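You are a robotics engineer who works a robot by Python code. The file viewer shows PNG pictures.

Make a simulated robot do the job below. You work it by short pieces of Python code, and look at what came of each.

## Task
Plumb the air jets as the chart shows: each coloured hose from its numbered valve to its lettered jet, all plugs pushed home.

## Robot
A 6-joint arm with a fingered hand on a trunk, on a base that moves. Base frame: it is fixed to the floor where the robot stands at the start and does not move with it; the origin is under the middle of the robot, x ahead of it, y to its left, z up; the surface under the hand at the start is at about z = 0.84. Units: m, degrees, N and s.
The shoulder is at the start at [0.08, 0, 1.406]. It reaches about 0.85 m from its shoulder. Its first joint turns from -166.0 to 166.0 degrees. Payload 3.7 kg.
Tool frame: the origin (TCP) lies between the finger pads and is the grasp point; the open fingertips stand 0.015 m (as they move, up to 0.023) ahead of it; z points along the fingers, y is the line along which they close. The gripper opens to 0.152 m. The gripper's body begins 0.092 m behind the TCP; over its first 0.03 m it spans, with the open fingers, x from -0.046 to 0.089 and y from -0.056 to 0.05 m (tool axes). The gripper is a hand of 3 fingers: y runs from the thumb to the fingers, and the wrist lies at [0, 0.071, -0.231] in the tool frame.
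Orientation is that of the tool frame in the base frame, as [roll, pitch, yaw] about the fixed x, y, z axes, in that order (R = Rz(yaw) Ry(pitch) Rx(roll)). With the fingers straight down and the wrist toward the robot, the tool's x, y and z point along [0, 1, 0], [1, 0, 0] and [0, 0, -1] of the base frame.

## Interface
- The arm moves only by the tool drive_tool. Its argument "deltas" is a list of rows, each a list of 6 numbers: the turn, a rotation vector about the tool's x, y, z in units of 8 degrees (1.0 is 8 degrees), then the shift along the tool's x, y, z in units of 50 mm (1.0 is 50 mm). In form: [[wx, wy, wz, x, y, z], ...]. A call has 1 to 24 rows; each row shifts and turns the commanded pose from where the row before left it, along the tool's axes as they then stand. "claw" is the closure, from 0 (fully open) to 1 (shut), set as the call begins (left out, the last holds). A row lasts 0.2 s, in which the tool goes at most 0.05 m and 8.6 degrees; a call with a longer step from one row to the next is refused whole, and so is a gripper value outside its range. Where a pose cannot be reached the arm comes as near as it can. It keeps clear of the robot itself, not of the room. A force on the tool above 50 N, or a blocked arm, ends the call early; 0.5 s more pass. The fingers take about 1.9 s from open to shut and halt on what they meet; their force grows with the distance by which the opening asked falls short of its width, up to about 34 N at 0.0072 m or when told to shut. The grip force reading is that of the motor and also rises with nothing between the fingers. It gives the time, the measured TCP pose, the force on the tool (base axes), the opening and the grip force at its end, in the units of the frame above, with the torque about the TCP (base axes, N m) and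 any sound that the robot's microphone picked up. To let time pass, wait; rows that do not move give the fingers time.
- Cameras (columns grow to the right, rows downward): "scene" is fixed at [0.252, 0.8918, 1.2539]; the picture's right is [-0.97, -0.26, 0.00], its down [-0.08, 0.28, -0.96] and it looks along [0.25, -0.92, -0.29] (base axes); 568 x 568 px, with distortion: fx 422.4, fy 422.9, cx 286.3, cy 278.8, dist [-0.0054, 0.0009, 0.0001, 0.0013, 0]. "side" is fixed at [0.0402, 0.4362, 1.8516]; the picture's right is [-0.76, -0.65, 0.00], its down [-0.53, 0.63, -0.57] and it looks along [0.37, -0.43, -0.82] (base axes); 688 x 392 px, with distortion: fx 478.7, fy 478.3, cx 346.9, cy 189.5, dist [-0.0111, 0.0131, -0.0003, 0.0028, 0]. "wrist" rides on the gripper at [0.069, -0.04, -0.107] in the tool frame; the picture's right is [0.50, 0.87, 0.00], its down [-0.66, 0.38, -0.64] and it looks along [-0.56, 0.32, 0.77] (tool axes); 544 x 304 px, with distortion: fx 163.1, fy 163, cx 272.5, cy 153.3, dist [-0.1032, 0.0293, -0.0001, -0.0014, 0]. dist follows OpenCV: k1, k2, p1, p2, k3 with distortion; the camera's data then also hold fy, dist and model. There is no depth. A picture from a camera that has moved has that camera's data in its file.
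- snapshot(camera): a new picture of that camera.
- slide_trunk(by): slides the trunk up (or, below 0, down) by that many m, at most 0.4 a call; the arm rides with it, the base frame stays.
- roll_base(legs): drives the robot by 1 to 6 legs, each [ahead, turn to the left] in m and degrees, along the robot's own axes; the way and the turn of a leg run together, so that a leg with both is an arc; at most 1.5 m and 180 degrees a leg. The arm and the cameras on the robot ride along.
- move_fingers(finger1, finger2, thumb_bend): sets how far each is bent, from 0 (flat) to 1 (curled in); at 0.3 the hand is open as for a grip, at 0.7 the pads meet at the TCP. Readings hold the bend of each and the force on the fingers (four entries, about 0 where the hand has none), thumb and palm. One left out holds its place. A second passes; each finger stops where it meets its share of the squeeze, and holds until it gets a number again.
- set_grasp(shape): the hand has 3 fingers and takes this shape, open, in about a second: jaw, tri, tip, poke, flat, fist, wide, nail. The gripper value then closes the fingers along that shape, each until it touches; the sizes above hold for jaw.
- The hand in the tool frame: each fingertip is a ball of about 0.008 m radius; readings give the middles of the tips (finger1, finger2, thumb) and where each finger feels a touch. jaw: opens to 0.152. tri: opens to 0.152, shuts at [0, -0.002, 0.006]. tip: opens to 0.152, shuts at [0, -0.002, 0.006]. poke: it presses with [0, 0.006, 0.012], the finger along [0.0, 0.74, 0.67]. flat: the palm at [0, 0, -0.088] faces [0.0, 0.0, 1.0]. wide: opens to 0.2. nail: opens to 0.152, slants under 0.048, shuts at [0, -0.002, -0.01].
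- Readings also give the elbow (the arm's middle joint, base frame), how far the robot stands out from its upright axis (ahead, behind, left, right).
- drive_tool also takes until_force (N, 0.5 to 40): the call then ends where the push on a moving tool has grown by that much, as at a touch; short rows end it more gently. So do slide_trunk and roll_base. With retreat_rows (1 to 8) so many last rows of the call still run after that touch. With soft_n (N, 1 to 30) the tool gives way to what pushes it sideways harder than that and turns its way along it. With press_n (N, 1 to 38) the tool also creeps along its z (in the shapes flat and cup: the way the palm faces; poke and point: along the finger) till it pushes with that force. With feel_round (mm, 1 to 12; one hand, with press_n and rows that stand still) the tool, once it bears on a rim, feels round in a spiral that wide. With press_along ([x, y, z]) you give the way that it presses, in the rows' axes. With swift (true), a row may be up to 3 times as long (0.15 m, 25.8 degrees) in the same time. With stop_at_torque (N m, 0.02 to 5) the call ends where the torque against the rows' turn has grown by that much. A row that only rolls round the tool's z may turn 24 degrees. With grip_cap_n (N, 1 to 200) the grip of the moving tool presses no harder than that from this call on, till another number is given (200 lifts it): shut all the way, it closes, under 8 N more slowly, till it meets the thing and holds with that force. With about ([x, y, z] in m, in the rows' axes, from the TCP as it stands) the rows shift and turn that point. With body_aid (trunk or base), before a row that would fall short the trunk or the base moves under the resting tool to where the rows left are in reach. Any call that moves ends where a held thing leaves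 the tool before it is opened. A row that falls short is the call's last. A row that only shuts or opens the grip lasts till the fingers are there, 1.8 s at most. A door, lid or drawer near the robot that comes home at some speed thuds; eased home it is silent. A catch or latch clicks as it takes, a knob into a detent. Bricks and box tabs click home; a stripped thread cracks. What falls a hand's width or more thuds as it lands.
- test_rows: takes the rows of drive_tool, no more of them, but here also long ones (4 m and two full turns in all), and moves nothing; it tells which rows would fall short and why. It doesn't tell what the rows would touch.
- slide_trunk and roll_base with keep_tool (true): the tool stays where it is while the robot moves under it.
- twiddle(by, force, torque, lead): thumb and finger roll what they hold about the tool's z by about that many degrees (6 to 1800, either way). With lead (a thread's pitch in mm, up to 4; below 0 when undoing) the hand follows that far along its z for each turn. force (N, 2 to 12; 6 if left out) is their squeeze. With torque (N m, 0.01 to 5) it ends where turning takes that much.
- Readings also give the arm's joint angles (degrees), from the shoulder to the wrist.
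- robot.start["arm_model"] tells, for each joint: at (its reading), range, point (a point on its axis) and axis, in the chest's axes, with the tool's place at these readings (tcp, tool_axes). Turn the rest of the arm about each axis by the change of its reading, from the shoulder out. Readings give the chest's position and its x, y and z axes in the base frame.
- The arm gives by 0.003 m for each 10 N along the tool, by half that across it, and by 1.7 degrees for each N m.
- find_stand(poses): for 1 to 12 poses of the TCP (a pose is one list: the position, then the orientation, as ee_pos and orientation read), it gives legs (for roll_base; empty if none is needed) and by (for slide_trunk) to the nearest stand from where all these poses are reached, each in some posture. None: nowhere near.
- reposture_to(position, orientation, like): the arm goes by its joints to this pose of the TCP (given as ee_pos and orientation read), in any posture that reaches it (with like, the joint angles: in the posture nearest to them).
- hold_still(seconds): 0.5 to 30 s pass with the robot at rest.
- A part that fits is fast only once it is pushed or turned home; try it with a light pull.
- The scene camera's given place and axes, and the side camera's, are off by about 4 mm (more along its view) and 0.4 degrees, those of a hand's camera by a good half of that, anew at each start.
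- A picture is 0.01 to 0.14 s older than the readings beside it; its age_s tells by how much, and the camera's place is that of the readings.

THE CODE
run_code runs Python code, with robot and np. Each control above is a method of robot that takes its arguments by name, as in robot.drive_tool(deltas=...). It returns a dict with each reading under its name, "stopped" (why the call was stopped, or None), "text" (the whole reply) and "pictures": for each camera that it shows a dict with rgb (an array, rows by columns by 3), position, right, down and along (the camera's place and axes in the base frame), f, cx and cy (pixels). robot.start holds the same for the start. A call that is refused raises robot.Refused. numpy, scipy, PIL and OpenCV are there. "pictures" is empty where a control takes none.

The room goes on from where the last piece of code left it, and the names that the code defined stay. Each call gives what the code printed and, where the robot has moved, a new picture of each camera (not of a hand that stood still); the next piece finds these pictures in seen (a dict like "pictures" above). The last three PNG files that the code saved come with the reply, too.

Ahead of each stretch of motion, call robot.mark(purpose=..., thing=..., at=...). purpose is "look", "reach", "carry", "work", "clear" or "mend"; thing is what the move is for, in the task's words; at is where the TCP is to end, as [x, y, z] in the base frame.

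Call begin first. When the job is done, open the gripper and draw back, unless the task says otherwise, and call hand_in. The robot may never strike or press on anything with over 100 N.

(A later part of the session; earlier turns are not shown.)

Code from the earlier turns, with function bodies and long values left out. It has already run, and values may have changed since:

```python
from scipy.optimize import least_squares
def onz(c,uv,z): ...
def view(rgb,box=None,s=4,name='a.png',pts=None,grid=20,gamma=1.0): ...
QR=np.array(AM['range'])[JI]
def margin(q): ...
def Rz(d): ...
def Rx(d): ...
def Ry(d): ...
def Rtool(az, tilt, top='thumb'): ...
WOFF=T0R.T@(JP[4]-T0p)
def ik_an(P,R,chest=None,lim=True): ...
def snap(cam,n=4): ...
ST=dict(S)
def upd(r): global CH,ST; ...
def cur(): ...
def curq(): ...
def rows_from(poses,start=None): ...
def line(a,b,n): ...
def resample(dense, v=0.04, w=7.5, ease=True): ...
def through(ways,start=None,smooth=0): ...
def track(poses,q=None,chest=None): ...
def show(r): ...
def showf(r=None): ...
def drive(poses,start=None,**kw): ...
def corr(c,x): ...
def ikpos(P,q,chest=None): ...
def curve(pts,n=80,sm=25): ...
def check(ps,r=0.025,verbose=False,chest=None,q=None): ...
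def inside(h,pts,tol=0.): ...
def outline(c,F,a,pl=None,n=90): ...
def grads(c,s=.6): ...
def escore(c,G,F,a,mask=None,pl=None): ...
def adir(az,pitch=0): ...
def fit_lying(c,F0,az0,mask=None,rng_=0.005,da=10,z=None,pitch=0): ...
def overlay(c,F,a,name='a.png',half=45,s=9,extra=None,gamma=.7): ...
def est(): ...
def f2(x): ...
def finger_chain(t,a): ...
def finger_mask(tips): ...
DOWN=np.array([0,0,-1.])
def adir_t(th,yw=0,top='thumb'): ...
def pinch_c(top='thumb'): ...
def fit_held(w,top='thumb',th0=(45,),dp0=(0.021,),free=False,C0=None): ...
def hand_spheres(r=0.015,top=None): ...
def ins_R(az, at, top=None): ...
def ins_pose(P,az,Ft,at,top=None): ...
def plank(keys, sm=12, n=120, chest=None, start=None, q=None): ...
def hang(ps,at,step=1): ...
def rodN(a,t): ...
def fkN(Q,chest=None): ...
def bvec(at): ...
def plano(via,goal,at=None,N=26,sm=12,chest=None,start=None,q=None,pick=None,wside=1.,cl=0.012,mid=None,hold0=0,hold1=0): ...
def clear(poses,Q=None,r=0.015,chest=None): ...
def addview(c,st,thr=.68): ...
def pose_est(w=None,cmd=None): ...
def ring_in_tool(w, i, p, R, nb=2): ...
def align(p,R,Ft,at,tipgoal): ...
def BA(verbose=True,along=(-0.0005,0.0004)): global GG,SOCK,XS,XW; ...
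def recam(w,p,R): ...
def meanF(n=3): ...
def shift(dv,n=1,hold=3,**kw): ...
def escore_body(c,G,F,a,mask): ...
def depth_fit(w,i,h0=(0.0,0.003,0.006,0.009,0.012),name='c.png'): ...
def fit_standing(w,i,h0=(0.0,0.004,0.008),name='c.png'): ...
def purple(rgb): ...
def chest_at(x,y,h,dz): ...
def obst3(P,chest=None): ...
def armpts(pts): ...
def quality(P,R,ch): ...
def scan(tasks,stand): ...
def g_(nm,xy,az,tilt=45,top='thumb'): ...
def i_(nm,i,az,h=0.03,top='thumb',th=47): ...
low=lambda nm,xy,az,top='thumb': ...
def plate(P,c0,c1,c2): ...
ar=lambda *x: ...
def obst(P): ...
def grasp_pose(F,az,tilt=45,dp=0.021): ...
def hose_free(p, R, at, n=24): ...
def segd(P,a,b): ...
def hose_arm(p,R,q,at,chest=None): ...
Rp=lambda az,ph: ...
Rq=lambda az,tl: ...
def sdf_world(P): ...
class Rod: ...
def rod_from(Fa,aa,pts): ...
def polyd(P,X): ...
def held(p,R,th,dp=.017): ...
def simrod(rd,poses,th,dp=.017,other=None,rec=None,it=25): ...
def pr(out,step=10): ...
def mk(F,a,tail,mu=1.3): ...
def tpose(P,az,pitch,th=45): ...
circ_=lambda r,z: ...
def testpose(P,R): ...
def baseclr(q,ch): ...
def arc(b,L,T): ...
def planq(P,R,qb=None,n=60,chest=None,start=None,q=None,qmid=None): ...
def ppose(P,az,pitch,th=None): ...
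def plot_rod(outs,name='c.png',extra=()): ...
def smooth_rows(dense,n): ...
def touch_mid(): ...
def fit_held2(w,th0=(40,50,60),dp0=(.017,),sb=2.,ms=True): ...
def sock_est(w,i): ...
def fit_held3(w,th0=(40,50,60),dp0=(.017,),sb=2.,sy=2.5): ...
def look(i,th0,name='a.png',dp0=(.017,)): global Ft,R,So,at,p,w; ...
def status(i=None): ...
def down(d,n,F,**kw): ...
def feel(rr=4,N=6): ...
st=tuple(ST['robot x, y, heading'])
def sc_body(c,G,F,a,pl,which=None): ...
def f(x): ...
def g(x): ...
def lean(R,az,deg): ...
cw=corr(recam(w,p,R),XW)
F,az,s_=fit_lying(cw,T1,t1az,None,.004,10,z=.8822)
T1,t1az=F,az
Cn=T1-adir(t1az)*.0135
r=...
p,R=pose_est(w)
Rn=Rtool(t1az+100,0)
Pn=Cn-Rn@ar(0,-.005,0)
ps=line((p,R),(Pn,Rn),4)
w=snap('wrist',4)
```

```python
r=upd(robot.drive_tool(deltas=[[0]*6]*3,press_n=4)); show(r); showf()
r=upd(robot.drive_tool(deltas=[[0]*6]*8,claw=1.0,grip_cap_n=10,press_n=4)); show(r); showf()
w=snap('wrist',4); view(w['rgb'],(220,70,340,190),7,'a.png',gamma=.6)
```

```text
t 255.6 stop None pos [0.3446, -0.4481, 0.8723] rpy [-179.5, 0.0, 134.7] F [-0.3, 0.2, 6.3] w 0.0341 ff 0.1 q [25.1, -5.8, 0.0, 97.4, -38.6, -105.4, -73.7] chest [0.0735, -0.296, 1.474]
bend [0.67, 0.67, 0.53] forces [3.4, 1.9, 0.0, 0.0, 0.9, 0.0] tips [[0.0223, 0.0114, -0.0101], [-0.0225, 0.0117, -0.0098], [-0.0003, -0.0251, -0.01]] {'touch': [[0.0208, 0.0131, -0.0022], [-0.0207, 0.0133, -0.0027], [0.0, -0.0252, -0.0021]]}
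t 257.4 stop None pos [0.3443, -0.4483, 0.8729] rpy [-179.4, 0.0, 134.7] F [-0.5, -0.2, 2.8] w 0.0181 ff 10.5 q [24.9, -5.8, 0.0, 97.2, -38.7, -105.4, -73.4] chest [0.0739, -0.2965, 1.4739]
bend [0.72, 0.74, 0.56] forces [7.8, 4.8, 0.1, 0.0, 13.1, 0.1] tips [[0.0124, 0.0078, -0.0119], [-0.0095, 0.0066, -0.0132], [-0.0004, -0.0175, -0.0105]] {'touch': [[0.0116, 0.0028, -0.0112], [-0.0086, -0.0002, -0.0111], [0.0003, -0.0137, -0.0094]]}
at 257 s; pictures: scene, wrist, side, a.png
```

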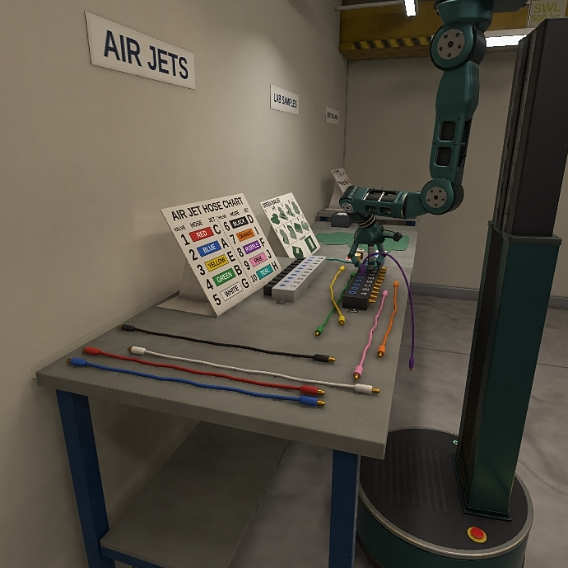

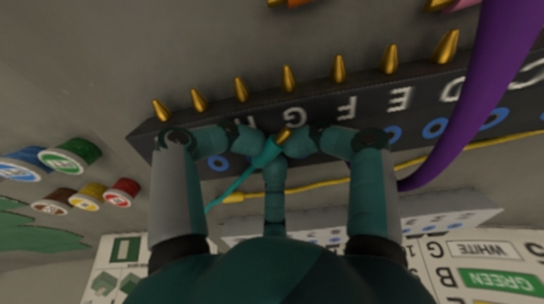

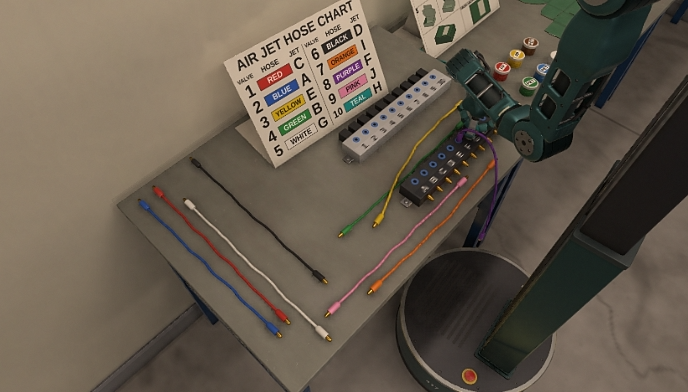

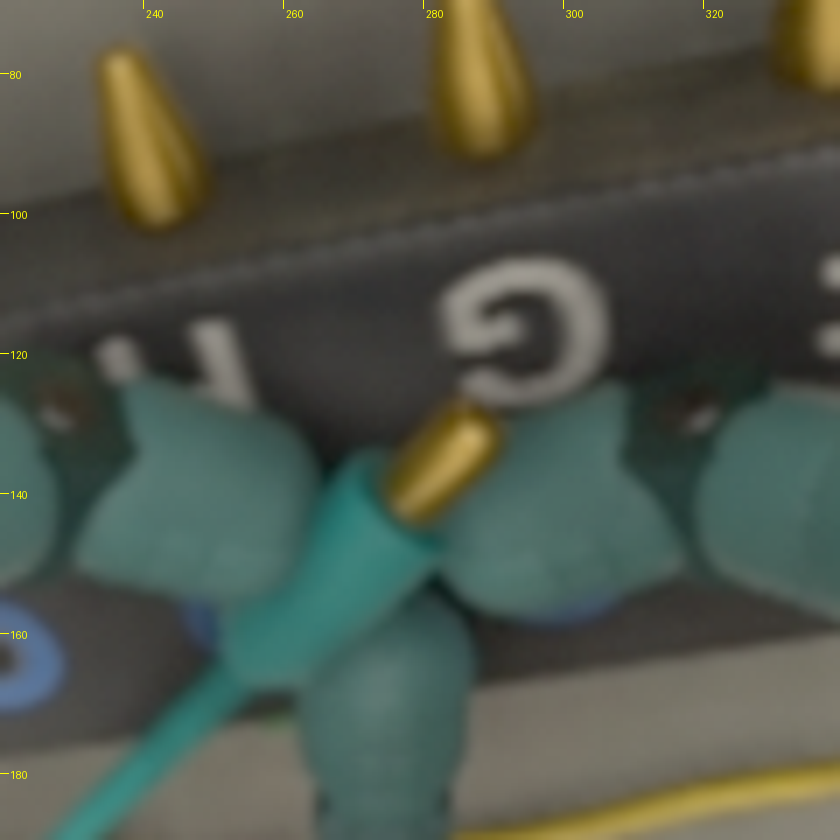

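```python
def npose(P,h,ph,rho=0): return np.array(P,float),Rz(h)@Ry(-ph)@Rx(180+rho)
p,R=cur(); print(np.round(npose(p,134.7,0)[1]-R,2).max())
NF=ar(.012,-.0068,-.009)
def simn(rd,poses):
    out=[]
    for p,R in poses:
        rd.step((p+R@NF,R[:,0]),it=25); k=R.T@rd.kap(); out.append((p,R,rd.X.copy(),k[1],k[2]))
    return out
ways=[npose(p+[0,0,.02],134,-2,-3),npose((.36,-.44,.97),125,-8,-22),npose((.42,-.40,1.15),70,18,-50),npose((.49,-.30,1.385),15,68,-10),npose((.54,-.10,1.385),5,72,0),npose((.54,-.095,1.335),0,70,0)]
ways2=[npose((.54,-.24,1.275),-50,50,25),npose((.535,-.43,1.10),-88,18,38),npose((.528,-.53,.94),-93,3,8),npose((.528,-.545,.885),-93,0,0)]
for nm,W_ in (('a',ways),('b',ways2)):
    for P,R_ in W_: print(np.round(P,2),np.round(R_[:,2],2),np.round([q for q in ik_an(P,R_,lim=False)]))
```

```text
0.01
[ 0.34 -0.45  0.89] [ 0.06  0.01 -1.  ] [[  28.   -8.  105.  143.  106.  104.]
 [  28.   -8.  105.  -37. -106.  -76.]]
[ 0.36 -0.44  0.97] [ 0.38  0.11 -0.92] [[  40.  -12.  126.  159.  111.  101.]
 [  40.  -12.  126.  -21. -111.  -79.]]
[ 0.42 -0.4   1.15] [ 0.79 -0.08 -0.61] [[  47.   -4.  155. -144.  143. -173.]
 [  47.   -4.  155.   36. -143.    7.]]
[ 0.49 -0.3   1.38] [ 0.93  0.07 -0.37] [[  38.   37.  167.  -89.  110.  -54.]
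 [  38.   37.  167.   91. -110.  126.]]
[ 0.54 -0.1   1.38] [ 0.95  0.08 -0.31] [[ -29.   29.  157. -164.  110.  -76.]
 [ -29.   29.  157.   16. -110.  104.]]
[ 0.54 -0.1   1.34] [ 0.94 -0.   -0.34] [[ -35.   18.  153. -175.   97.  -78.]
 [ -35.   18.  153.    5.  -97.  102.]]
[ 0.54 -0.24  1.27] [ 0.77 -0.26 -0.58] [[ -15.    9.  158. -177.   93.  -53.]
 [ -15.    9.  158.    3.  -93.  127.]]
[ 0.54 -0.43  1.1 ] [ 0.62 -0.22 -0.75] [[  31.  -12.  132. -143.   49.  -50.]
 [  31.  -12.  132.   37.  -49.  130.]]
[ 0.53 -0.53  0.94] [ 0.14 -0.06 -0.99] [[  41.    9.   92. -152.   61.  -42.]
 [  41.    9.   92.   28.  -61.  138.]]
[ 0.53 -0.55  0.88] [-0.  0. -1.] [[  41.   17.   72. -153.   58.  -44.]
 [  41.   17.   72.   27.  -58.  136.]]
at 257 s; pictures: none, as the robot has not moved
```

```python
from scipy.sparse import lil_matrix
from scipy.interpolate import CubicSpline
def planopt(via,Pg,Rg=None,qg=None,cost=None,N=26,sm=12,chest=None,start=None,q=None,sp_=.008,cl=.012,mg=(4,4,8,6,7,6),extra=None,hs=None):
    # joint path through points; end axes Rg (or free, from guess qg); cost(p,R,t) gives residual columns
    p0,R0=cur() if start is None else start; q=curq() if q is None else q
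    q=min(ik_an(p0,R0,chest,lim=False),key=lambda x:np.abs((x-q+180)%360-180).sum(),default=q)
    if Rg is not None:
        so=ik_an(np.array(Pg),Rg,chest); assert so,'no IK at goal'; qb=min(so,key=lambda x:np.abs(x-(q if qg is None else qg)).sum())
    else: qb=np.array(qg,float)
    C_=curve([p0]+list(via)+[np.array(Pg)],4*(N-1)+1,sm)[::4]; Q=[]; qq=q.copy(); tt=np.linspace(0,1,N)
    for t,c_ in zip(tt,C_):
        qq[3:]=q[3:]+(qb[3:]-q[3:])*t; qq=ikpos(c_,qq,chest); Q.append(qq.copy())
    Q=np.array(Q); Q[0]=q; hp,hr=hand_spheres() if hs is None else hs; rr=np.r_[hr,.06,.05,.045]; free=Rg is None
    if not free: Q[-1]=qb
    e=np.minimum(np.arange(N),np.arange(N)[::-1]); w=np.minimum(1,e/3.); sg=np.where(e<3,.002,sp_); sg[-1]=.001
    lo=QR[:,0]+np.r_[mg[:2],20,mg[3:]]; hi=QR[:,1]-mg; nv=N-1 if free else N-2
    def full(x): return np.vstack([q,x.reshape(-1,6)]+([] if free else [qb]))
    def res(x):
        Qx=full(x); p,R,pts=fkN(Qx,chest); r=[(p-C_)/sg[:,None]]
        d1=(R[1:]-R[:-1]).reshape(-1,9)*40; z9=np.zeros((1,9)); z6=np.zeros((1,6))
        r+=[np.vstack([z9,d1])/18,np.vstack([z9,np.diff(d1,axis=0),z9])/6,np.vstack([z6,np.diff(Qx,2,axis=0),z6])/10,np.vstack([z9[:,:3],np.diff(p-C_,2,axis=0),z9[:,:3]])/.003]
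        r.append(np.maximum(0,np.maximum(lo-Qx,Qx-hi))*w[:,None].clip(.2 if not free else 1))
        if cost is not None: r.append(cost(p,R,tt))
        Ph_=np.concatenate([np.einsum('nij,kj->nki',R,hp)+p[:,None],pts[:,2:4],(pts[:,3:4]+pts[:,4:5])/2],1); Pf=Ph_.reshape(-1,3)
        d=np.min(list(obst3(Pf,chest).values())+([extra(Pf)] if extra else []),0).reshape(len(Ph_),-1)-rr
        r.append(np.maximum(0,cl*w[:,None]-d)/0.003)
        return np.concatenate(r,1).ravel()
    x0=Q[1:1+nv].ravel(); m=len(res(x0))//N; sp=lil_matrix((N*m,nv*6),dtype=int)
    for i in range(N): sp[i*m:(i+1)*m,max(0,i-2)*6:min(nv,i+1)*6]=1
    o=least_squares(res,x0,jac_sparsity=sp,max_nfev=120,x_scale=10.)
    Qx=full(o.x); Qd=CubicSpline(np.arange(N),Qx)(np.linspace(0,N-1,5*N)); p,R,_=fkN(Qd,chest); d=list(zip(p,R)); d[0]=(p0,R0)
    if not free: d[-1]=(np.array(Pg),Rg)
    return d,Qx
def cost_n(p,R,t):
    want=np.clip((p[:,2]-.92)/.4,0,1)*.85
    return np.c_[np.maximum(0,want-R[:,2,0])/.25, R[:,2,1]/.6]
hsn=(np.array([[0,0,-.01],[.044,.025,-.035],[-.044,.025,-.035],[0,-.05,-.035],[0,0,-.125],[.072,-.042,-.11],[0,.026,-.177],WOFF]),np.array([.006,.011,.011,.011,.046,.018,.035,.048]))
dA,QA=planopt([p+[0,0,.04],ar(.39,-.45,1.05),ar(.52,-.38,1.30),ar(.58,-.26,1.395)],ar(.57,-.085,1.385),qg=[-30,20,130,10,-80,100],cost=cost_n,N=30,hs=hsn)
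for (P,R_),q in zip(dA[::15],QA[::3]): print(np.round(P,3),'h %4d pitch %3d'%(np.degrees(np.arctan2(R_[1,0],R_[0,0])),np.degrees(np.arcsin(R_[2,0]))),'g',np.round(R_.T@DOWN,2),np.round(q))
print(dA[-1],np.round(QA[-1]))
```

```text
[ 0.344 -0.448  0.873] h  134 pitch   0 g [0.   0.01 1.  ] [  25.   -6.   97.  -39. -105.  -74.]
[ 0.358 -0.449  0.952] h   76 pitch  -5 g [ 0.1  -0.57  0.81] [  42.  -20.  126.   -7. -108.  -26.]
[ 0.386 -0.451  1.029] h   26 pitch   7 g [-0.13 -0.73  0.67] [  21.  -20.  139.   -0. -107.   47.]
[ 0.419 -0.436  1.102] h   -7 pitch  29 g [-0.5  -0.72  0.48] [  -6.  -11.  139.  -25. -100.  101.]
[ 0.454 -0.415  1.173] h  -28 pitch  57 g [-0.85 -0.39  0.36] [-18.  -5. 139. -46. -90. 124.]
[ 0.491 -0.396  1.244] h  -47 pitch  75 g [-0.97 -0.11  0.23] [-22.  -0. 139. -57. -79. 128.]
[ 0.526 -0.367  1.31 ] h  -74 pitch  86 g [-1.    0.01  0.07] [-26.   5. 138. -59. -71. 123.]
[ 0.556 -0.307  1.357] h  147 pitch  85 g [-1.    0.03 -0.06] [-32.  10. 136. -58. -65. 116.]
[ 0.578 -0.243  1.393] h  141 pitch  80 g [-0.99  0.03 -0.16] [-39.  14. 133. -56. -60. 112.]
[ 0.574 -0.161  1.389] h  139 pitch  77 g [-0.98 -0.   -0.21] [-48.  14. 128. -59. -57. 113.]
(array([ 0.57 , -0.085,  1.385]), array([[-0.186 , -0.5343,  0.8246],
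       [ 0.1493, -0.8449, -0.5138],
       [ 0.9711,  0.0275,  0.2369]])) [-53.  16. 123. -60. -55. 115.]
at 257 s; pictures: none, as the robot has not moved
```

```python
p,R=cur(); s1=(p+[0,0,.035],lean(R,-5,3))
dA,QA=planopt([s1[0]+[.003,0,.03],ar(.39,-.45,1.05),ar(.52,-.38,1.30),ar(.575,-.26,1.395)],ar(.53,-.06,1.375),qg=[-53,16,123,-60,-55,115],cost=cost_n,N=30,hs=hsn,start=s1)
sL=(dA[-1][0]+[0,0,-.05],dA[-1][1])
dB,QB=planopt([ar(.535,-.22,1.27),ar(.535,-.42,1.10),ar(.528,-.535,.93)],ar(.526,-.548,.895),npose((0,0,0),-93,0)[1],cost=cost_n,N=26,hs=hsn,start=sL,q=QA[-1])
for (P,R_),q in zip(dB[::15],QB[::3]): print(np.round(P,3),'h %4d pitch %3d'%(np.degrees(np.arctan2(R_[1,0],R_[0,0])),np.degrees(np.arcsin(R_[2,0]))),'g',np.round(R_.T@DOWN,2),np.round(q))
rd=mk(p+R@NF,R[:,0],[ar(.48,-.619,.845),ar(.542,-.655,.845),ar(.595,-.672,.84),ar(.69,-.70,.80),ar(.71,-.71,.80)],.8)
out=simn(rd,line((p,R),s1,5)+dA+line(dA[-1],sL,10)+dB); pr(out,18); plot_rod(out[::16]+[out[-1]])
```

```text
[ 0.53  -0.06   1.325] h  -66 pitch  74 g [-0.96  0.    0.27] [-59.  40.  92. -79. -96. 148.]
[ 0.532 -0.134  1.3  ] h  -70 pitch  65 g [-0.91  0.    0.41] [-52.  34. 108. -72. -99. 145.]
[ 0.535 -0.208  1.273] h  -74 pitch  57 g [-0.84  0.01  0.54] [ -42.   28.  121.  -62. -102.  143.]
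[ 0.535 -0.27   1.227] h  -76 pitch  48 g [-0.75  0.01  0.66] [ -30.   21.  129.  -49. -102.  147.]
[ 0.535 -0.33   1.176] h  -78 pitch  40 g [-0.65  0.    0.76] [-15.  14. 131. -34. -99. 151.]
[ 0.535 -0.39   1.126] h  -81 pitch  31 g [-0.53  0.    0.85] [  2.  10. 128. -17. -92. 153.]
[ 0.534 -0.442  1.068] h  -84 pitch  22 g [-0.39 -0.    0.92] [ 17.   8. 119.  -3. -83. 152.]
[ 0.531 -0.486  1.003] h  -87 pitch  13 g [-0.24 -0.    0.97] [ 29.   9. 104.  10. -73. 147.]
[ 0.528 -0.529  0.938] h  -90 pitch   5 g [-0.09 -0.    1.  ] [ 39.  14.  83.  22. -64. 139.]
[ 0.344 -0.448  0.88 ] kap pinch   3.6 side   2.5 tail [ 0.706 -0.708  0.801] az   -7 pitch  -1 xmin 0.320
[ 0.363 -0.45   0.975] kap pinch  17.1 side   0.1 tail [ 0.65  -0.702  0.802] az  -17 pitch  -7 xmin 0.346
[ 0.401 -0.447  1.062] kap pinch  27.6 side   6.8 tail [ 0.577 -0.694  0.803] az  -20 pitch -12 xmin 0.352
[ 0.443 -0.422  1.149] kap pinch  23.3 side  10.0 tail [ 0.523 -0.684  0.81 ] az  -57 pitch -30 xmin 0.414
[ 0.486 -0.398  1.234] kap pinch   9.7 side   2.0 tail [ 0.487 -0.592  0.853] az  -84 pitch -26 xmin 0.471
[ 0.527 -0.364  1.312] kap pinch   7.2 side  -0.8 tail [ 0.495 -0.454  0.862] az -101 pitch -57 xmin 0.493
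[ 0.56  -0.292  1.369] kap pinch   4.9 side  -1.5 tail [ 0.511 -0.278  0.897] az -153 pitch -78 xmin 0.507
[ 0.563 -0.208  1.39 ] kap pinch   4.1 side  -0.1 tail [ 0.56  -0.173  0.913] az  106 pitch -89 xmin 0.560
[ 0.542 -0.113  1.38 ] kap pinch   3.9 side  -0.0 tail [ 0.536 -0.079  0.903] az  124 pitch -89 xmin 0.536
[ 0.53  -0.06   1.335] kap pinch   1.4 side  -0.0 tail [ 0.521 -0.022  0.864] az  -66 pitch -80 xmin 0.515
[ 0.532 -0.134  1.3  ] kap pinch   6.0 side  -2.5 tail [ 0.518 -0.041  0.858] az   72 pitch -43 xmin 0.496
[ 0.535 -0.222  1.266] kap pinch   7.8 side  -1.2 tail [ 0.522 -0.044  0.853] az   86 pitch -28 xmin 0.517
[ 0.535 -0.294  1.207] kap pinch   9.2 side  -0.8 tail [ 0.522 -0.045  0.847] az   87 pitch  -9 xmin 0.518
[ 0.535 -0.366  1.146] kap pinch   9.5 side  -0.3 tail [ 0.522 -0.043  0.846] az   89 pitch  -2 xmin 0.521
[ 0.534 -0.433  1.081] kap pinch   7.8 side  -0.4 tail [ 0.522 -0.042  0.846] az   90 pitch  -4 xmin 0.522
[ 0.531 -0.486  1.003] kap pinch   6.1 side  -0.2 tail [ 0.522 -0.039  0.847] az   89 pitch  -7 xmin 0.522
[ 0.528 -0.536  0.924] kap pinch   4.6 side  -1.3 tail [ 0.522 -0.059  0.847] az   91 pitch  -8 xmin 0.522
[ 0.526 -0.548  0.895] kap pinch   3.8 side  -1.2 tail [ 0.522 -0.072  0.849] az   91 pitch -12 xmin 0.521
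at 257 s; pictures: c.png
```

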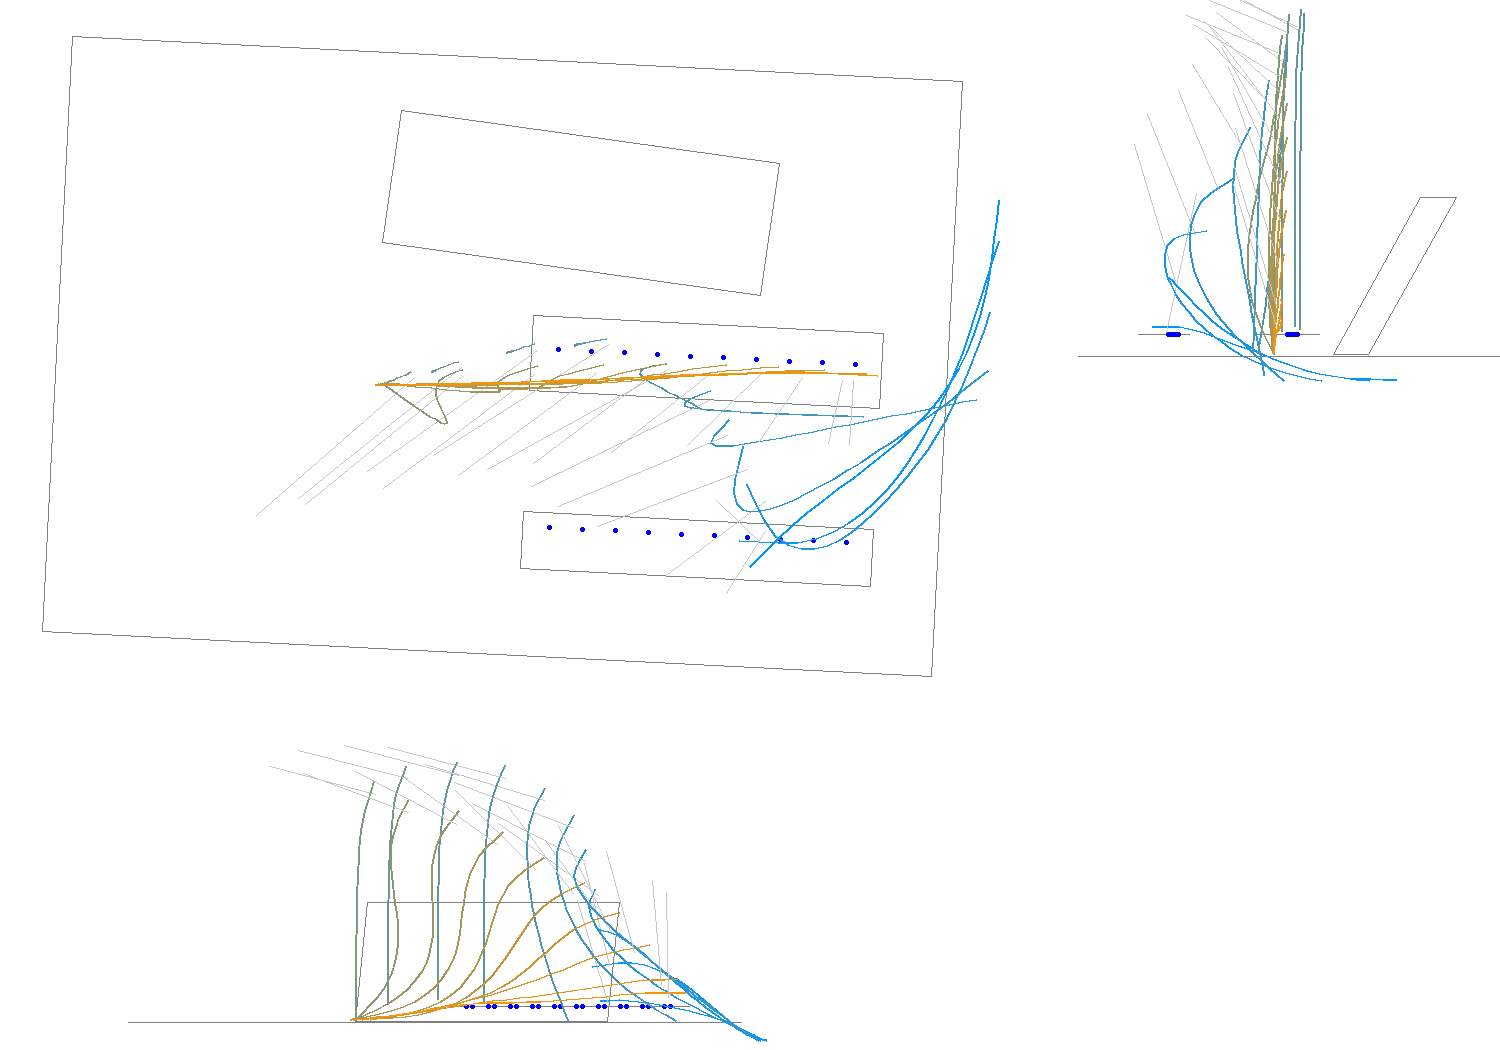

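```python
robot.mark(purpose='mend',thing='lay the teal hose out along the valve block',at=[.526,-.548,.875])
r=drive(line((p,R),s1,5)); showf()
if not r['stopped'] and min(r['finger forces'][0],r['finger forces'][4])>3:
    ps=resample(dA,.028,6.5); check(ps,.012)
    t=robot.test_rows(deltas=rows_from(ps)[:24])['text']; print(t[:100])
    if 'fall short' not in t: r=drive(ps,grip_cap_n=16); showf()
w=snap('wrist',4); view(w['rgb'],(220,70,340,190),7,'a.png',gamma=.6)
```

```text
t 258.8 stop None pos [0.343, -0.4474, 0.9056] rpy [178.5, 2.7, 134.6] F [-0.5, -0.8, -1.1] w 0.0168 ff 10.1 q [26.0, -8.3, 0.0, 107.5, -38.6, -108.4, -77.3] chest [0.0737, -0.2964, 1.4738]
bend [0.73, 0.74, 0.57] forces [7.5, 5.0, 0.0, 0.0, 9.8, 0.0] tips [[0.0124, 0.0078, -0.0119], [-0.0106, 0.0066, -0.0129], [0.0002, -0.0184, -0.0096]] {'touch': [[0.011, 0.002, -0.011], [-0.0076, -0.0016, -0.0103], [-0.0016, -0.0129, -0.0112]]}
rows 50 joint margin 6.1 max step 10.0 q3min 94.0 {'table': (0.0544, 0, 0), 'jet': (0.019, 0, 0), 'plugs': (0.0137, 2, 1), 'column': (0.0092, 16, 16)}
every row is in reach
fingertips at the last pose, as now bent (base frame): [[0.422, -0.436, 1.105]
t 270.7 stop None pos [0.5325, -0.0621, 1.3765] rpy [179.9, -74.5, -66.6] F [-0.1, 0.4, -0.3] w 0.0125 ff 16.2 q [-59.0, 46.0, 0.0, 93.5, -79.6, -96.8, 140.8] chest [0.074, -0.2958, 1.4745]
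bend [0.75, 0.76, 0.56] forces [9.7, 14.6, 0.1, 0.0, 23.6, 0.1] tips [[0.009, 0.005, -0.012], [-0.0081, 0.0038, -0.0133], [-0.0005, -0.0192, -0.0097]] {'touch': [[0.0091, -0.0006, -0.0113], [-0.0068, -0.0013, -0.0106], [-0.0002, -0.0141, -0.0096]]}
at 271 s; pictures: scene, wrist, side, a.png
```

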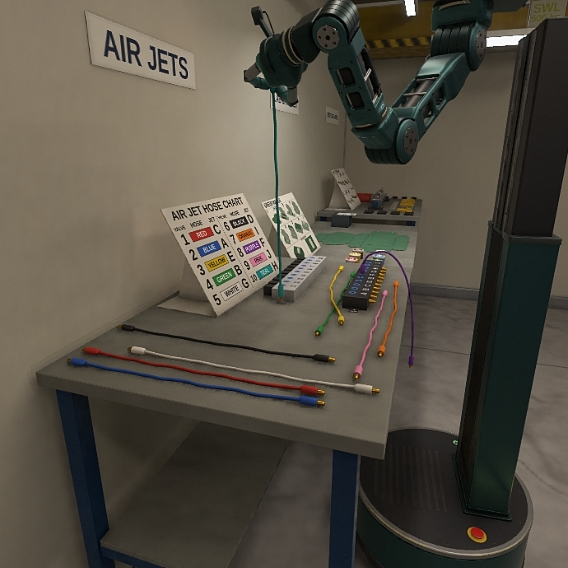

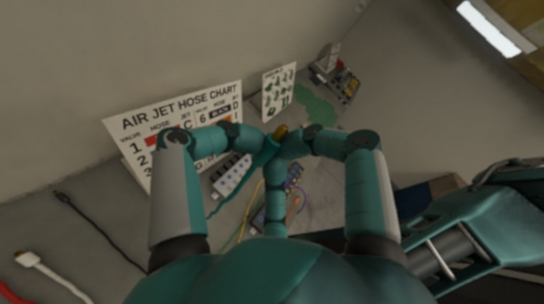

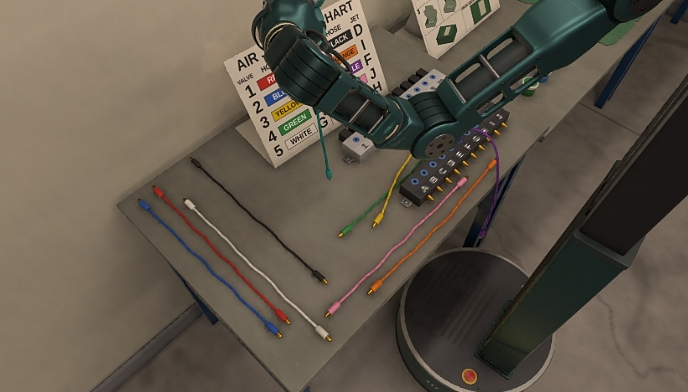

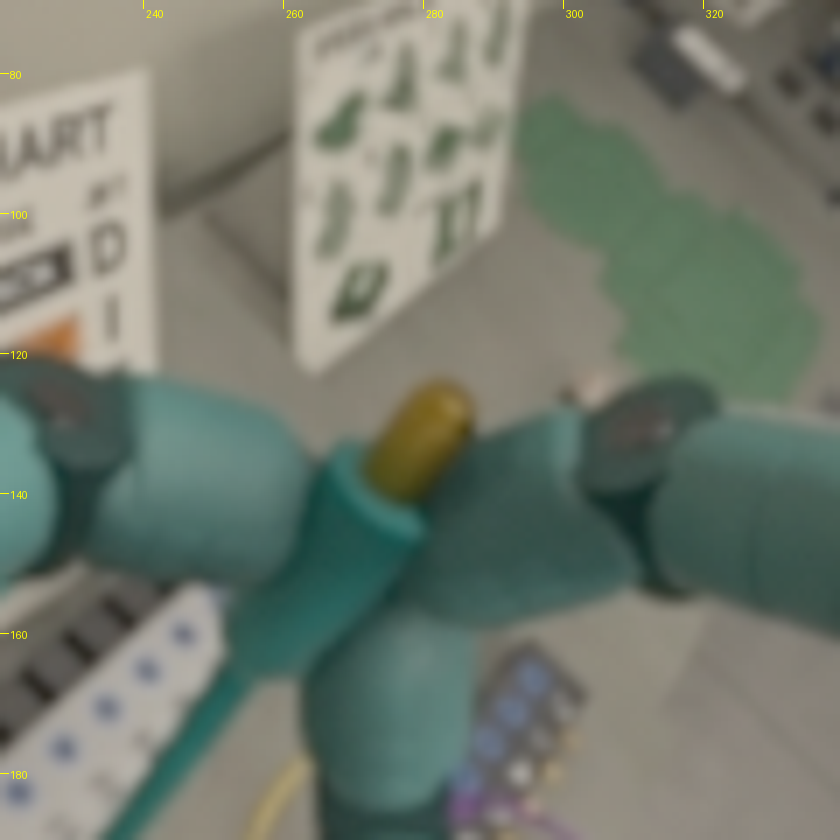

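```python
p,R=cur(); sL=(p+[0,-.02,-.05],R)
dB,QB=planopt([ar(.533,-.23,1.265),ar(.533,-.42,1.10),ar(.526,-.535,.93)],ar(.524,-.545,.888),npose((0,0,0),-93,0)[1],cost=cost_n,N=26,hs=hsn,start=sL)
ps=line((p,R),sL,4)+resample(dB,.03,6.5); check(ps,.012)
r=drive(ps); showf()
r=upd(robot.drive_tool(deltas=[[0,0,0,0,0,.075]]*4+[[0]*6],until_force=3)); show(r); showf()
```

```text
rows 27 joint margin 13.3 max step 9.2 q3min 73.0 {'table': (0.032, 26, 0), 'valve': (-0.0033, 26, 0)}
t 280.4 stop None pos [0.5248, -0.5448, 0.8849] rpy [179.8, 0.3, -92.9] F [0.2, -0.6, 0.3] w 0.0127 ff 16.1 q [41.5, 16.1, 0.0, 72.7, 26.8, -57.9, 135.6] chest [0.0742, -0.2962, 1.4745]
bend [0.75, 0.76, 0.56] forces [8.8, 13.3, 0.0, 0.0, 21.8, 0.0] tips [[0.009, 0.005, -0.012], [-0.0072, 0.004, -0.013], [-0.0005, -0.0192, -0.0097]] {'touch': [[0.0086, -0.0004, -0.0121], [-0.0065, -0.001, -0.0115], [-0.0003, -0.0141, -0.0101]]}
t 282.0 stop stopped in row 5: the force on the tool changed by as much as was asked; the commanded pose now lies on the row's line, as far along as the tool got pos [0.5252, -0.5451, 0.8751] rpy [179.9, 0.2, -92.9] F [0.3, -1.0, 0.1] w 0.0127 ff 16.4 q [41.5, 16.4, 0.0, 69.9, 27.6, -55.6, 134.1] chest [0.0743, -0.2965, 1.474]
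bend [0.75, 0.76, 0.56] forces [9.4, 14.8, 0.0, 0.0, 23.9, 0.0] tips [[0.009, 0.005, -0.012], [-0.0072, 0.004, -0.013], [-0.0005, -0.0192, -0.0097]] {'touch': [[0.0089, 0.0005, -0.0127], [-0.0072, -0.0014, -0.0125], [-0.0002, -0.0144, -0.0094]]}
at 282 s; pictures: scene, wrist, side
```

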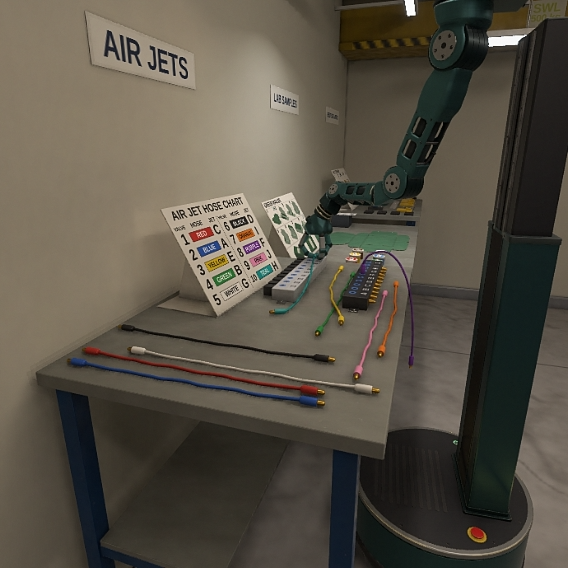

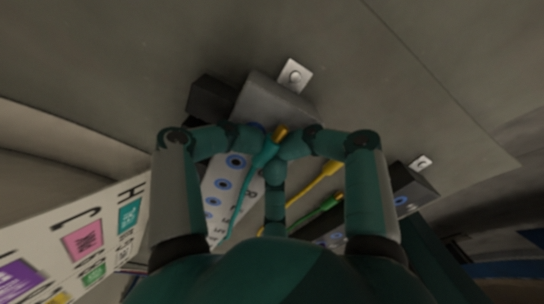

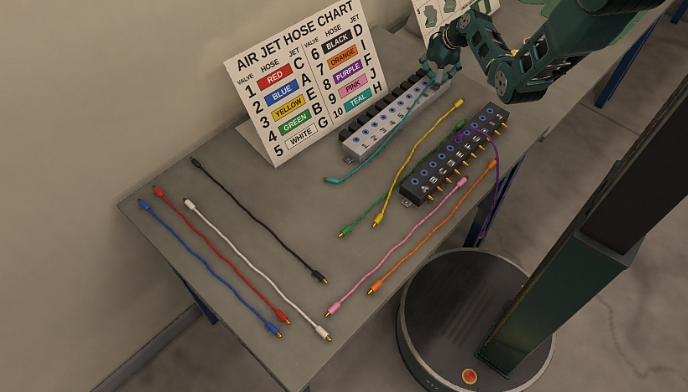

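```python
r=upd(robot.drive_tool(deltas=[[0]*6]*4,claw=.72)); showf()
p,R=cur(); Fg=p+R@NF; Fg[2]=.8818
Pg,Rg=grasp_pose(Fg,-93,50,.017); hov=(Pg+[0,.012,.04],Rg)
ps=resample(through([(p+[0,.002,.03],R),hov],smooth=5),.02,8); check(ps,.02); print(np.round(track(ps)[[0,-1]]))
robot.mark(purpose='reach',thing='teal hose plug on the valve block',at=[float(v) for v in Pg])
drive(ps)
r=upd(robot.move_fingers(finger1=.62,finger2=.62,thumb_bend=1.0)); showf()
w=snap('wrist',6); p,R=pose_est(w); cw=corr(recam(w,p,R),XW); mk_=finger_mask(ST['fingertips'])
F,az,s_=fit_lying(cw,Fg,-93,mk_,.008,20,z=.8818); print(F,az,s_); overlay(cw,F,adir(az),'a.png')
```

```text
bend [0.71, 0.71, 0.51] forces [0.1, 0.0, 0.1, 0.0, 0.1, 0.1] tips [[0.018, 0.0099, -0.0134], [-0.0178, 0.0102, -0.0136], [-0.0005, -0.0253, -0.0124]] {}
rows 15 joint margin -125.4 max step 19.6 q3min 38.0 {'table': (0.0287, 0, 0), 'valve': (-0.0067, 0, 0)}
[[ 42.  16.  73.  27. -58. 135.]
 [  4.  25.  38. -89. -91. 297.]]
t 285.7 stop None pos [0.5257, -0.5403, 0.9123] rpy [-167.7, -7.9, -116.2] F [-0.1, 0.2, 0.0] w 0.042 ff 0.0 q [33.0, 4.5, 0.0, 89.6, -1.6, -41.5, 172.1] chest [0.0741, -0.2964, 1.474]
bend [0.71, 0.71, 0.96] forces [0.1, 0.0, 0.1, 0.0, 0.0, 0.1] tips [[0.0126, 0.0073, -0.004], [-0.0136, 0.0081, -0.0052], [-0.0005, 0.0056, -0.022]] {}
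[ 0.5339 -0.5569  0.8818] -85.79172580997817 0.6751479463863295
at 287 s; pictures: scene, wrist, side, a.png
```

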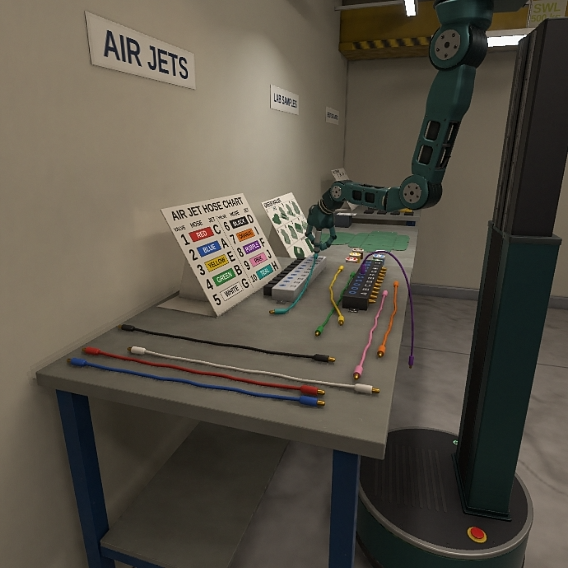

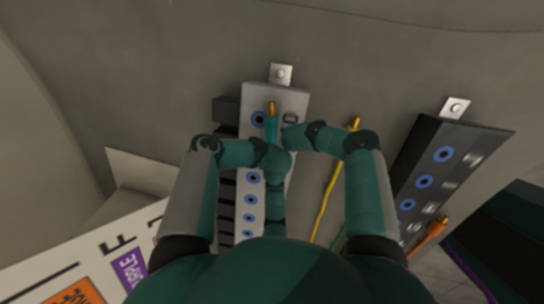

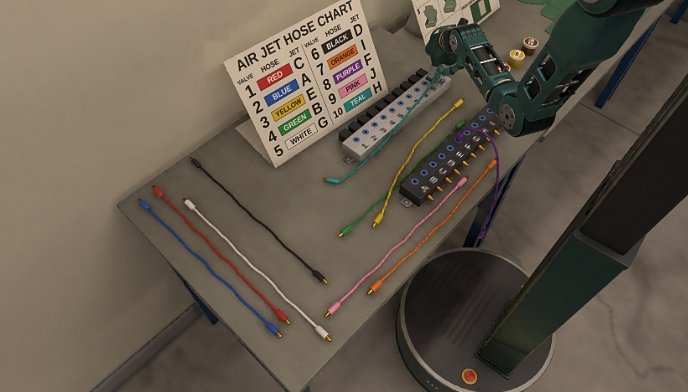

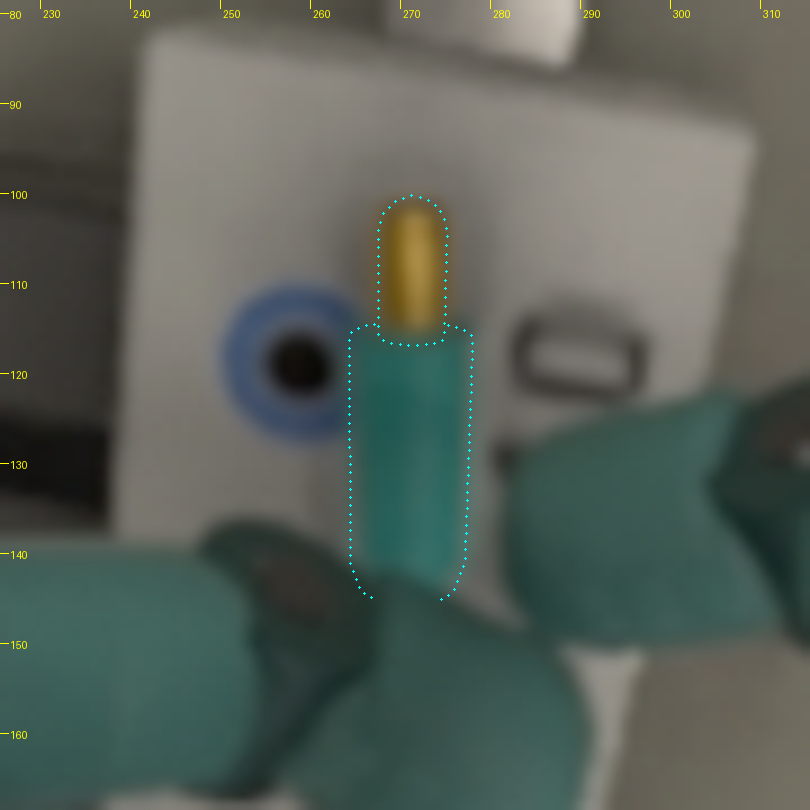

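```python
r=upd(robot.snapshot(camera='wrist')); showf()
TP,tpaz=F,az
def go(dense,v=.035,wv=7.5,r_=.015,start=None,minm=2,mincl=0.002,ign=(),dry=False,**kw):
    ps=resample(dense,v,wv); Q=track(ps); m=min(margin(x) for x in Q); cl=clear(ps,Q,r_); stp=np.abs(np.diff(np.vstack([curq(),Q]),axis=0)).max()
    bad={k:v_ for k,v_ in cl.items() if v_[0]<mincl and k not in ign}
    print('rows',len(ps),'margin %.1f step %.1f q3min %d'%(m,stp,np.nanmin(Q[:,2])),cl,'qend',np.round(Q[-1]))
    if np.isnan(Q).any() or m<minm or bad or stp>25: print('NOT DRIVEN',bad); return None
    t=robot.test_rows(deltas=rows_from(ps,start)[:24])['text']
    if 'fall short' in t: print('NOT DRIVEN',t[:300]); return None
    if dry: return ps
    return drive(ps,start=start,**kw)
Pg,Rg=grasp_pose(TP,tpaz,50,.017); hov=(Pg-adir(tpaz)*.012+[0,0,.03],Rg); print(np.round(ik_an(*hov)))
d,Q=planopt([ar(.525,-.535,.945)],hov[0],hov[1],qg=[5,25,45,-89,-85,-63],N=20,sp_=.015)
print(np.round(Q[::2])); go(d,.03,8.3,dry=True); print(np.round([x[0] for x in d[::12]],3))
```

```text
bend [0.71, 0.71, 0.96] forces [0.1, 0.0, 0.1, 0.0, 0.0, 0.1] tips [[0.0126, 0.0073, -0.004], [-0.0136, 0.0081, -0.0052], [-0.0005, 0.0056, -0.022]] {}
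[[  4.  18.  46. -93. -84. -64.]]
[[  33.    5.   90.   -1.  -41.  172.]
 [  30.   13.   84.    4.  -61.  144.]
 [  27.   21.   74.    4.  -78.  121.]
 [  23.   28.   61.   -1.  -90.  100.]
 [  18.   33.   48.  -10.  -99.   79.]
 [  14.   36.   37.  -23. -105.   58.]
 [  10.   36.   30.  -38. -108.   35.]
 [   7.   33.   29.  -56. -108.    9.]
 [   5.   28.   33.  -73. -104.  -20.]
 [   4.   22.   42.  -87.  -93.  -50.]]
rows 38 margin 4.3 step 7.7 q3min 28 {'table': (0.0537, 0, 4), 'valve': (0.0184, 0, 4), 'chart': (0.0338, 13, 13)} qend [  4.  18.  46. -93. -84. -64.]
[[ 0.526 -0.54   0.912]
 [ 0.525 -0.539  0.919]
 [ 0.525 -0.538  0.926]
 [ 0.525 -0.537  0.933]
 [ 0.525 -0.536  0.94 ]
 [ 0.526 -0.534  0.943]
 [ 0.527 -0.532  0.937]
 [ 0.529 -0.53   0.93 ]
 [ 0.531 -0.528  0.924]]
at 287 s; pictures: scene, wrist, side
```

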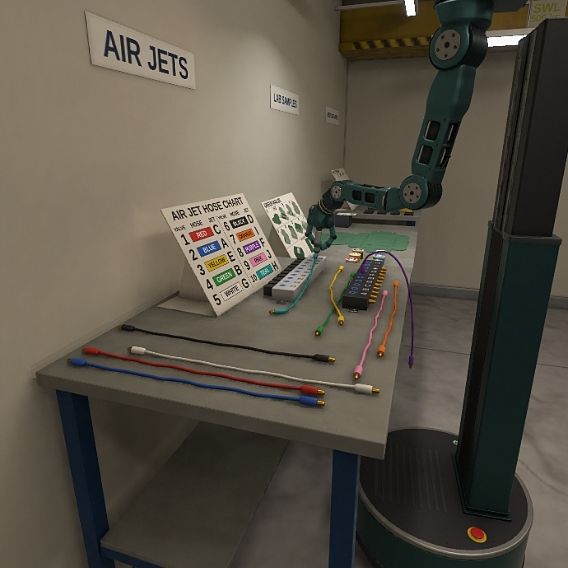

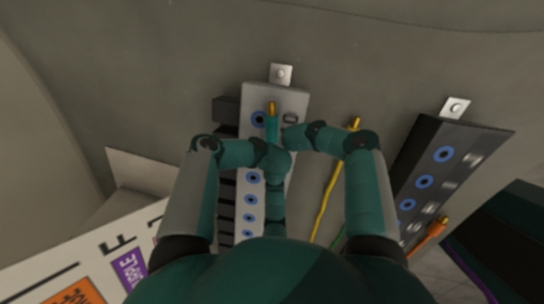

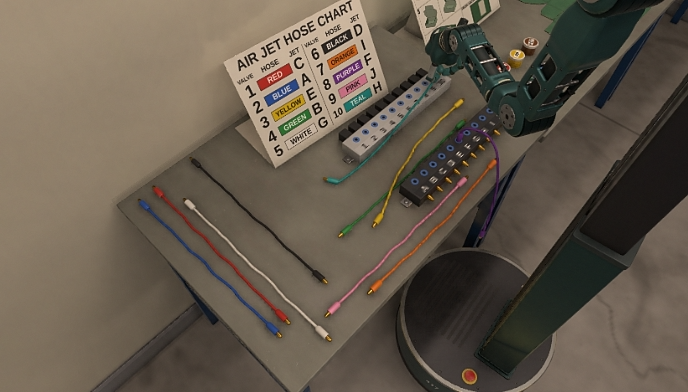

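```python
r=upd(robot.set_grasp(shape='jaw'))
r=upd(robot.move_fingers(finger1=.58,finger2=.58,thumb_bend=1.0)); showf()
d,Q=planopt([ar(.525,-.535,.945)],hov[0],hov[1],qg=[5,25,45,-89,-85,-63],N=20,sp_=.015)
r=go(d,.03,8.3,grip_cap_n=200); showf()
r=upd(robot.move_fingers(finger1=.652,finger2=.652)); showf()
w=snap('wrist',6); p,R=pose_est(w); cw=corr(recam(w,p,R),XW); mk_=finger_mask(ST['fingertips'])
F,az,s_=fit_lying(cw,TP,tpaz,mk_,.004,10,z=.8818); print(F,az,s_); overlay(cw,F,adir(az),'a.png')
```

```text
bend [0.49, 0.37, 0.64] forces [0.0, 0.1, 0.0, 0.1, 0.1, 0.0] tips [[0.0403, 0.0231, 0.0119], [-0.0598, 0.0354, 0.0091], [-0.0003, -0.0192, 0.0066]] {}
rows 38 margin 4.4 step 7.6 q3min 30 {'table': (0.0552, 0, 4), 'valve': (0.0199, 0, 4), 'chart': (0.0354, 13, 13)} qend [  4.  19.  46. -93. -84. -64.]
t 299.7 stop None pos [0.532, -0.5285, 0.9209] rpy [-129.0, -0.2, -176.1] F [-0.4, 0.0, -0.9] w 0.0407 ff 0.0 q [3.8, 20.1, 0.0, 41.6, -93.5, -85.6, -61.7] chest [0.0729, -0.2979, 1.4745]
bend [0.57, 0.57, 1.0] forces [0.1, 0.0, 0.1, 0.1, 0.0, 0.0] tips [[0.029, 0.0169, 0.0054], [-0.0293, 0.0173, 0.0056], [-0.0002, 0.0289, -0.0392]] {}
bend [0.65, 0.65, 1.0] forces [0.0, 0.0, 0.0, 0.1, 0.0, 0.0] tips [[0.0161, 0.009, 0.0058], [-0.0155, 0.0091, 0.0057], [-0.0002, 0.0289, -0.0392]] {}
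[ 0.5489 -0.5551  0.8818] -61.037713519515556 0.5084042869131619
at 301 s; pictures: scene, wrist, side, a.png
```

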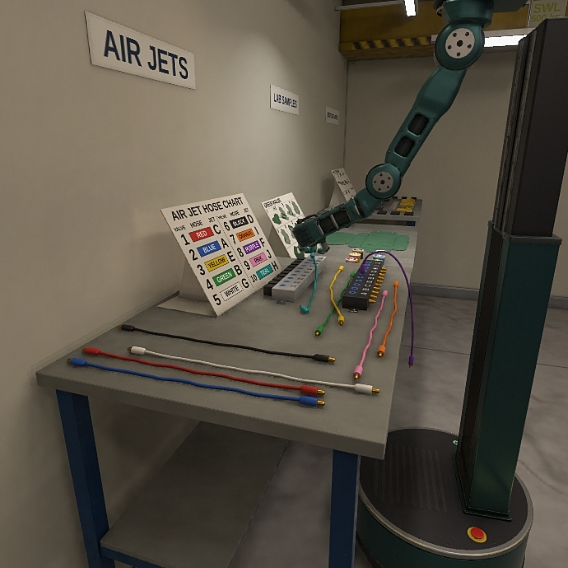

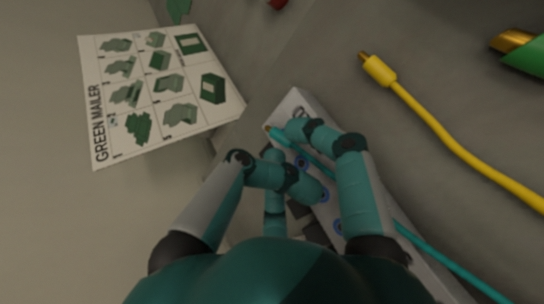

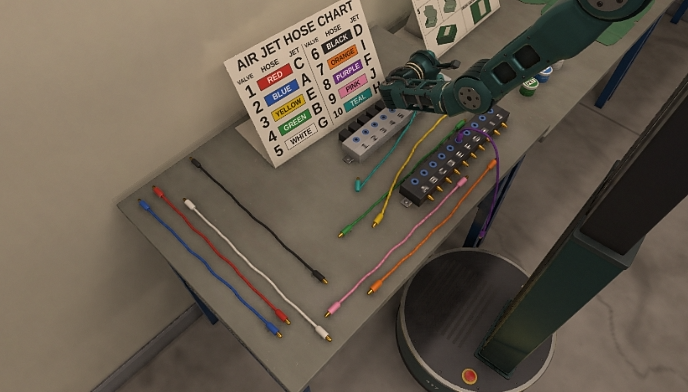

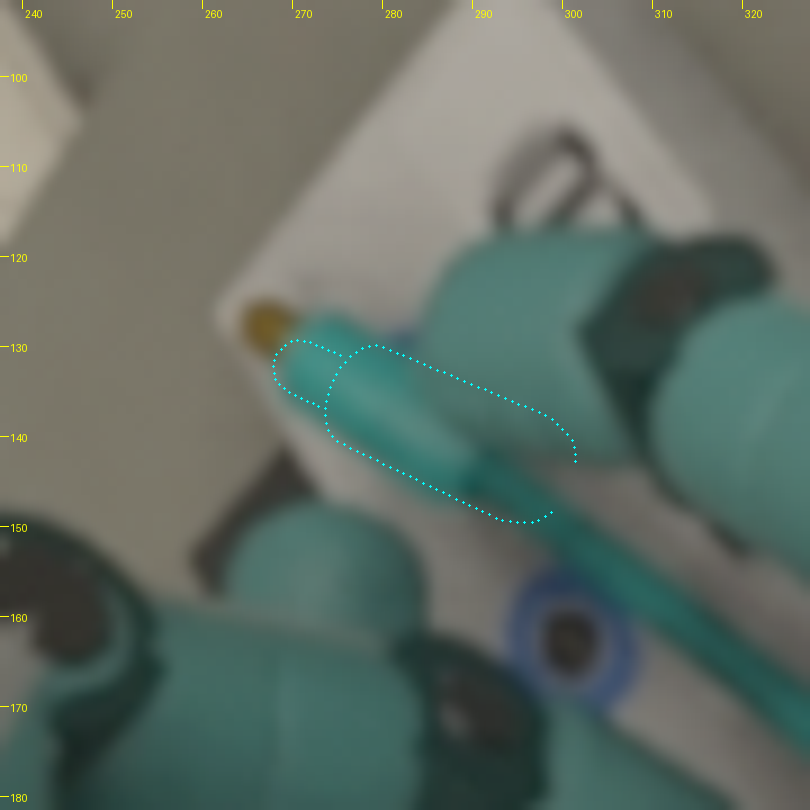

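```python
tip=onz(cw,(267,127.5),.8818); rear=onz(cw,(290,144),.8818); a=tip-rear; az0=np.degrees(np.arctan2(a[1],a[0])); print(tip,rear,az0,np.linalg.norm(a))
F,az,s_=fit_lying(cw,tip-adir(az0)*.012,az0,mk_,.002,10,z=.8818); print(F,az,s_); overlay(cw,F,adir(az),'a.png',half=36,s=11)
print('corners',onz(cw,(261.5,126),.8753),onz(cw,(295,87),.8753))
Pg,Rg=grasp_pose(F,az,51,.017); print(Pg,[np.round(Pg+Rg@np.array(t),4) for t in ST['fingertips'][:2]]); print(np.round(ik_an(Pg,Rg)))
for dz in (.07,.03,0,-.04): print(dz,np.round(ik_an(Pg,Rg,chest_at(*st,dz))))
```

```text
[ 0.5548 -0.573   0.8818] [ 0.5425 -0.5372  0.8818] -71.0478633987699 0.037885187260172266
[ 0.5511 -0.5631  0.8818] -67.73182611819092 0.6655705464466986
corners [ 0.5649 -0.5856  0.8753] [ 0.5007 -0.5796  0.8753]
[ 0.5443 -0.5464  0.8925] [array([ 0.5289, -0.5515,  0.8819]), array([ 0.5581, -0.5394,  0.8818])]
[[119.  12.  47. 115. -57.  51.]]
0.07 [[120.  12.  46. 115. -57.  51.]]
0.03 [[ 120.    7.   64.  -74.   53. -115.]
 [ 120.    7.   64.  106.  -53.   65.]]
0 [[ 120.    4.   74.  -79.   51. -105.]
 [ 120.    4.   74.  101.  -51.   75.]]
-0.04 [[120.   3.  86. -87.  50. -93.]
 [120.   3.  86.  93. -50.  87.]]
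at 301 s; pictures: a.png
```

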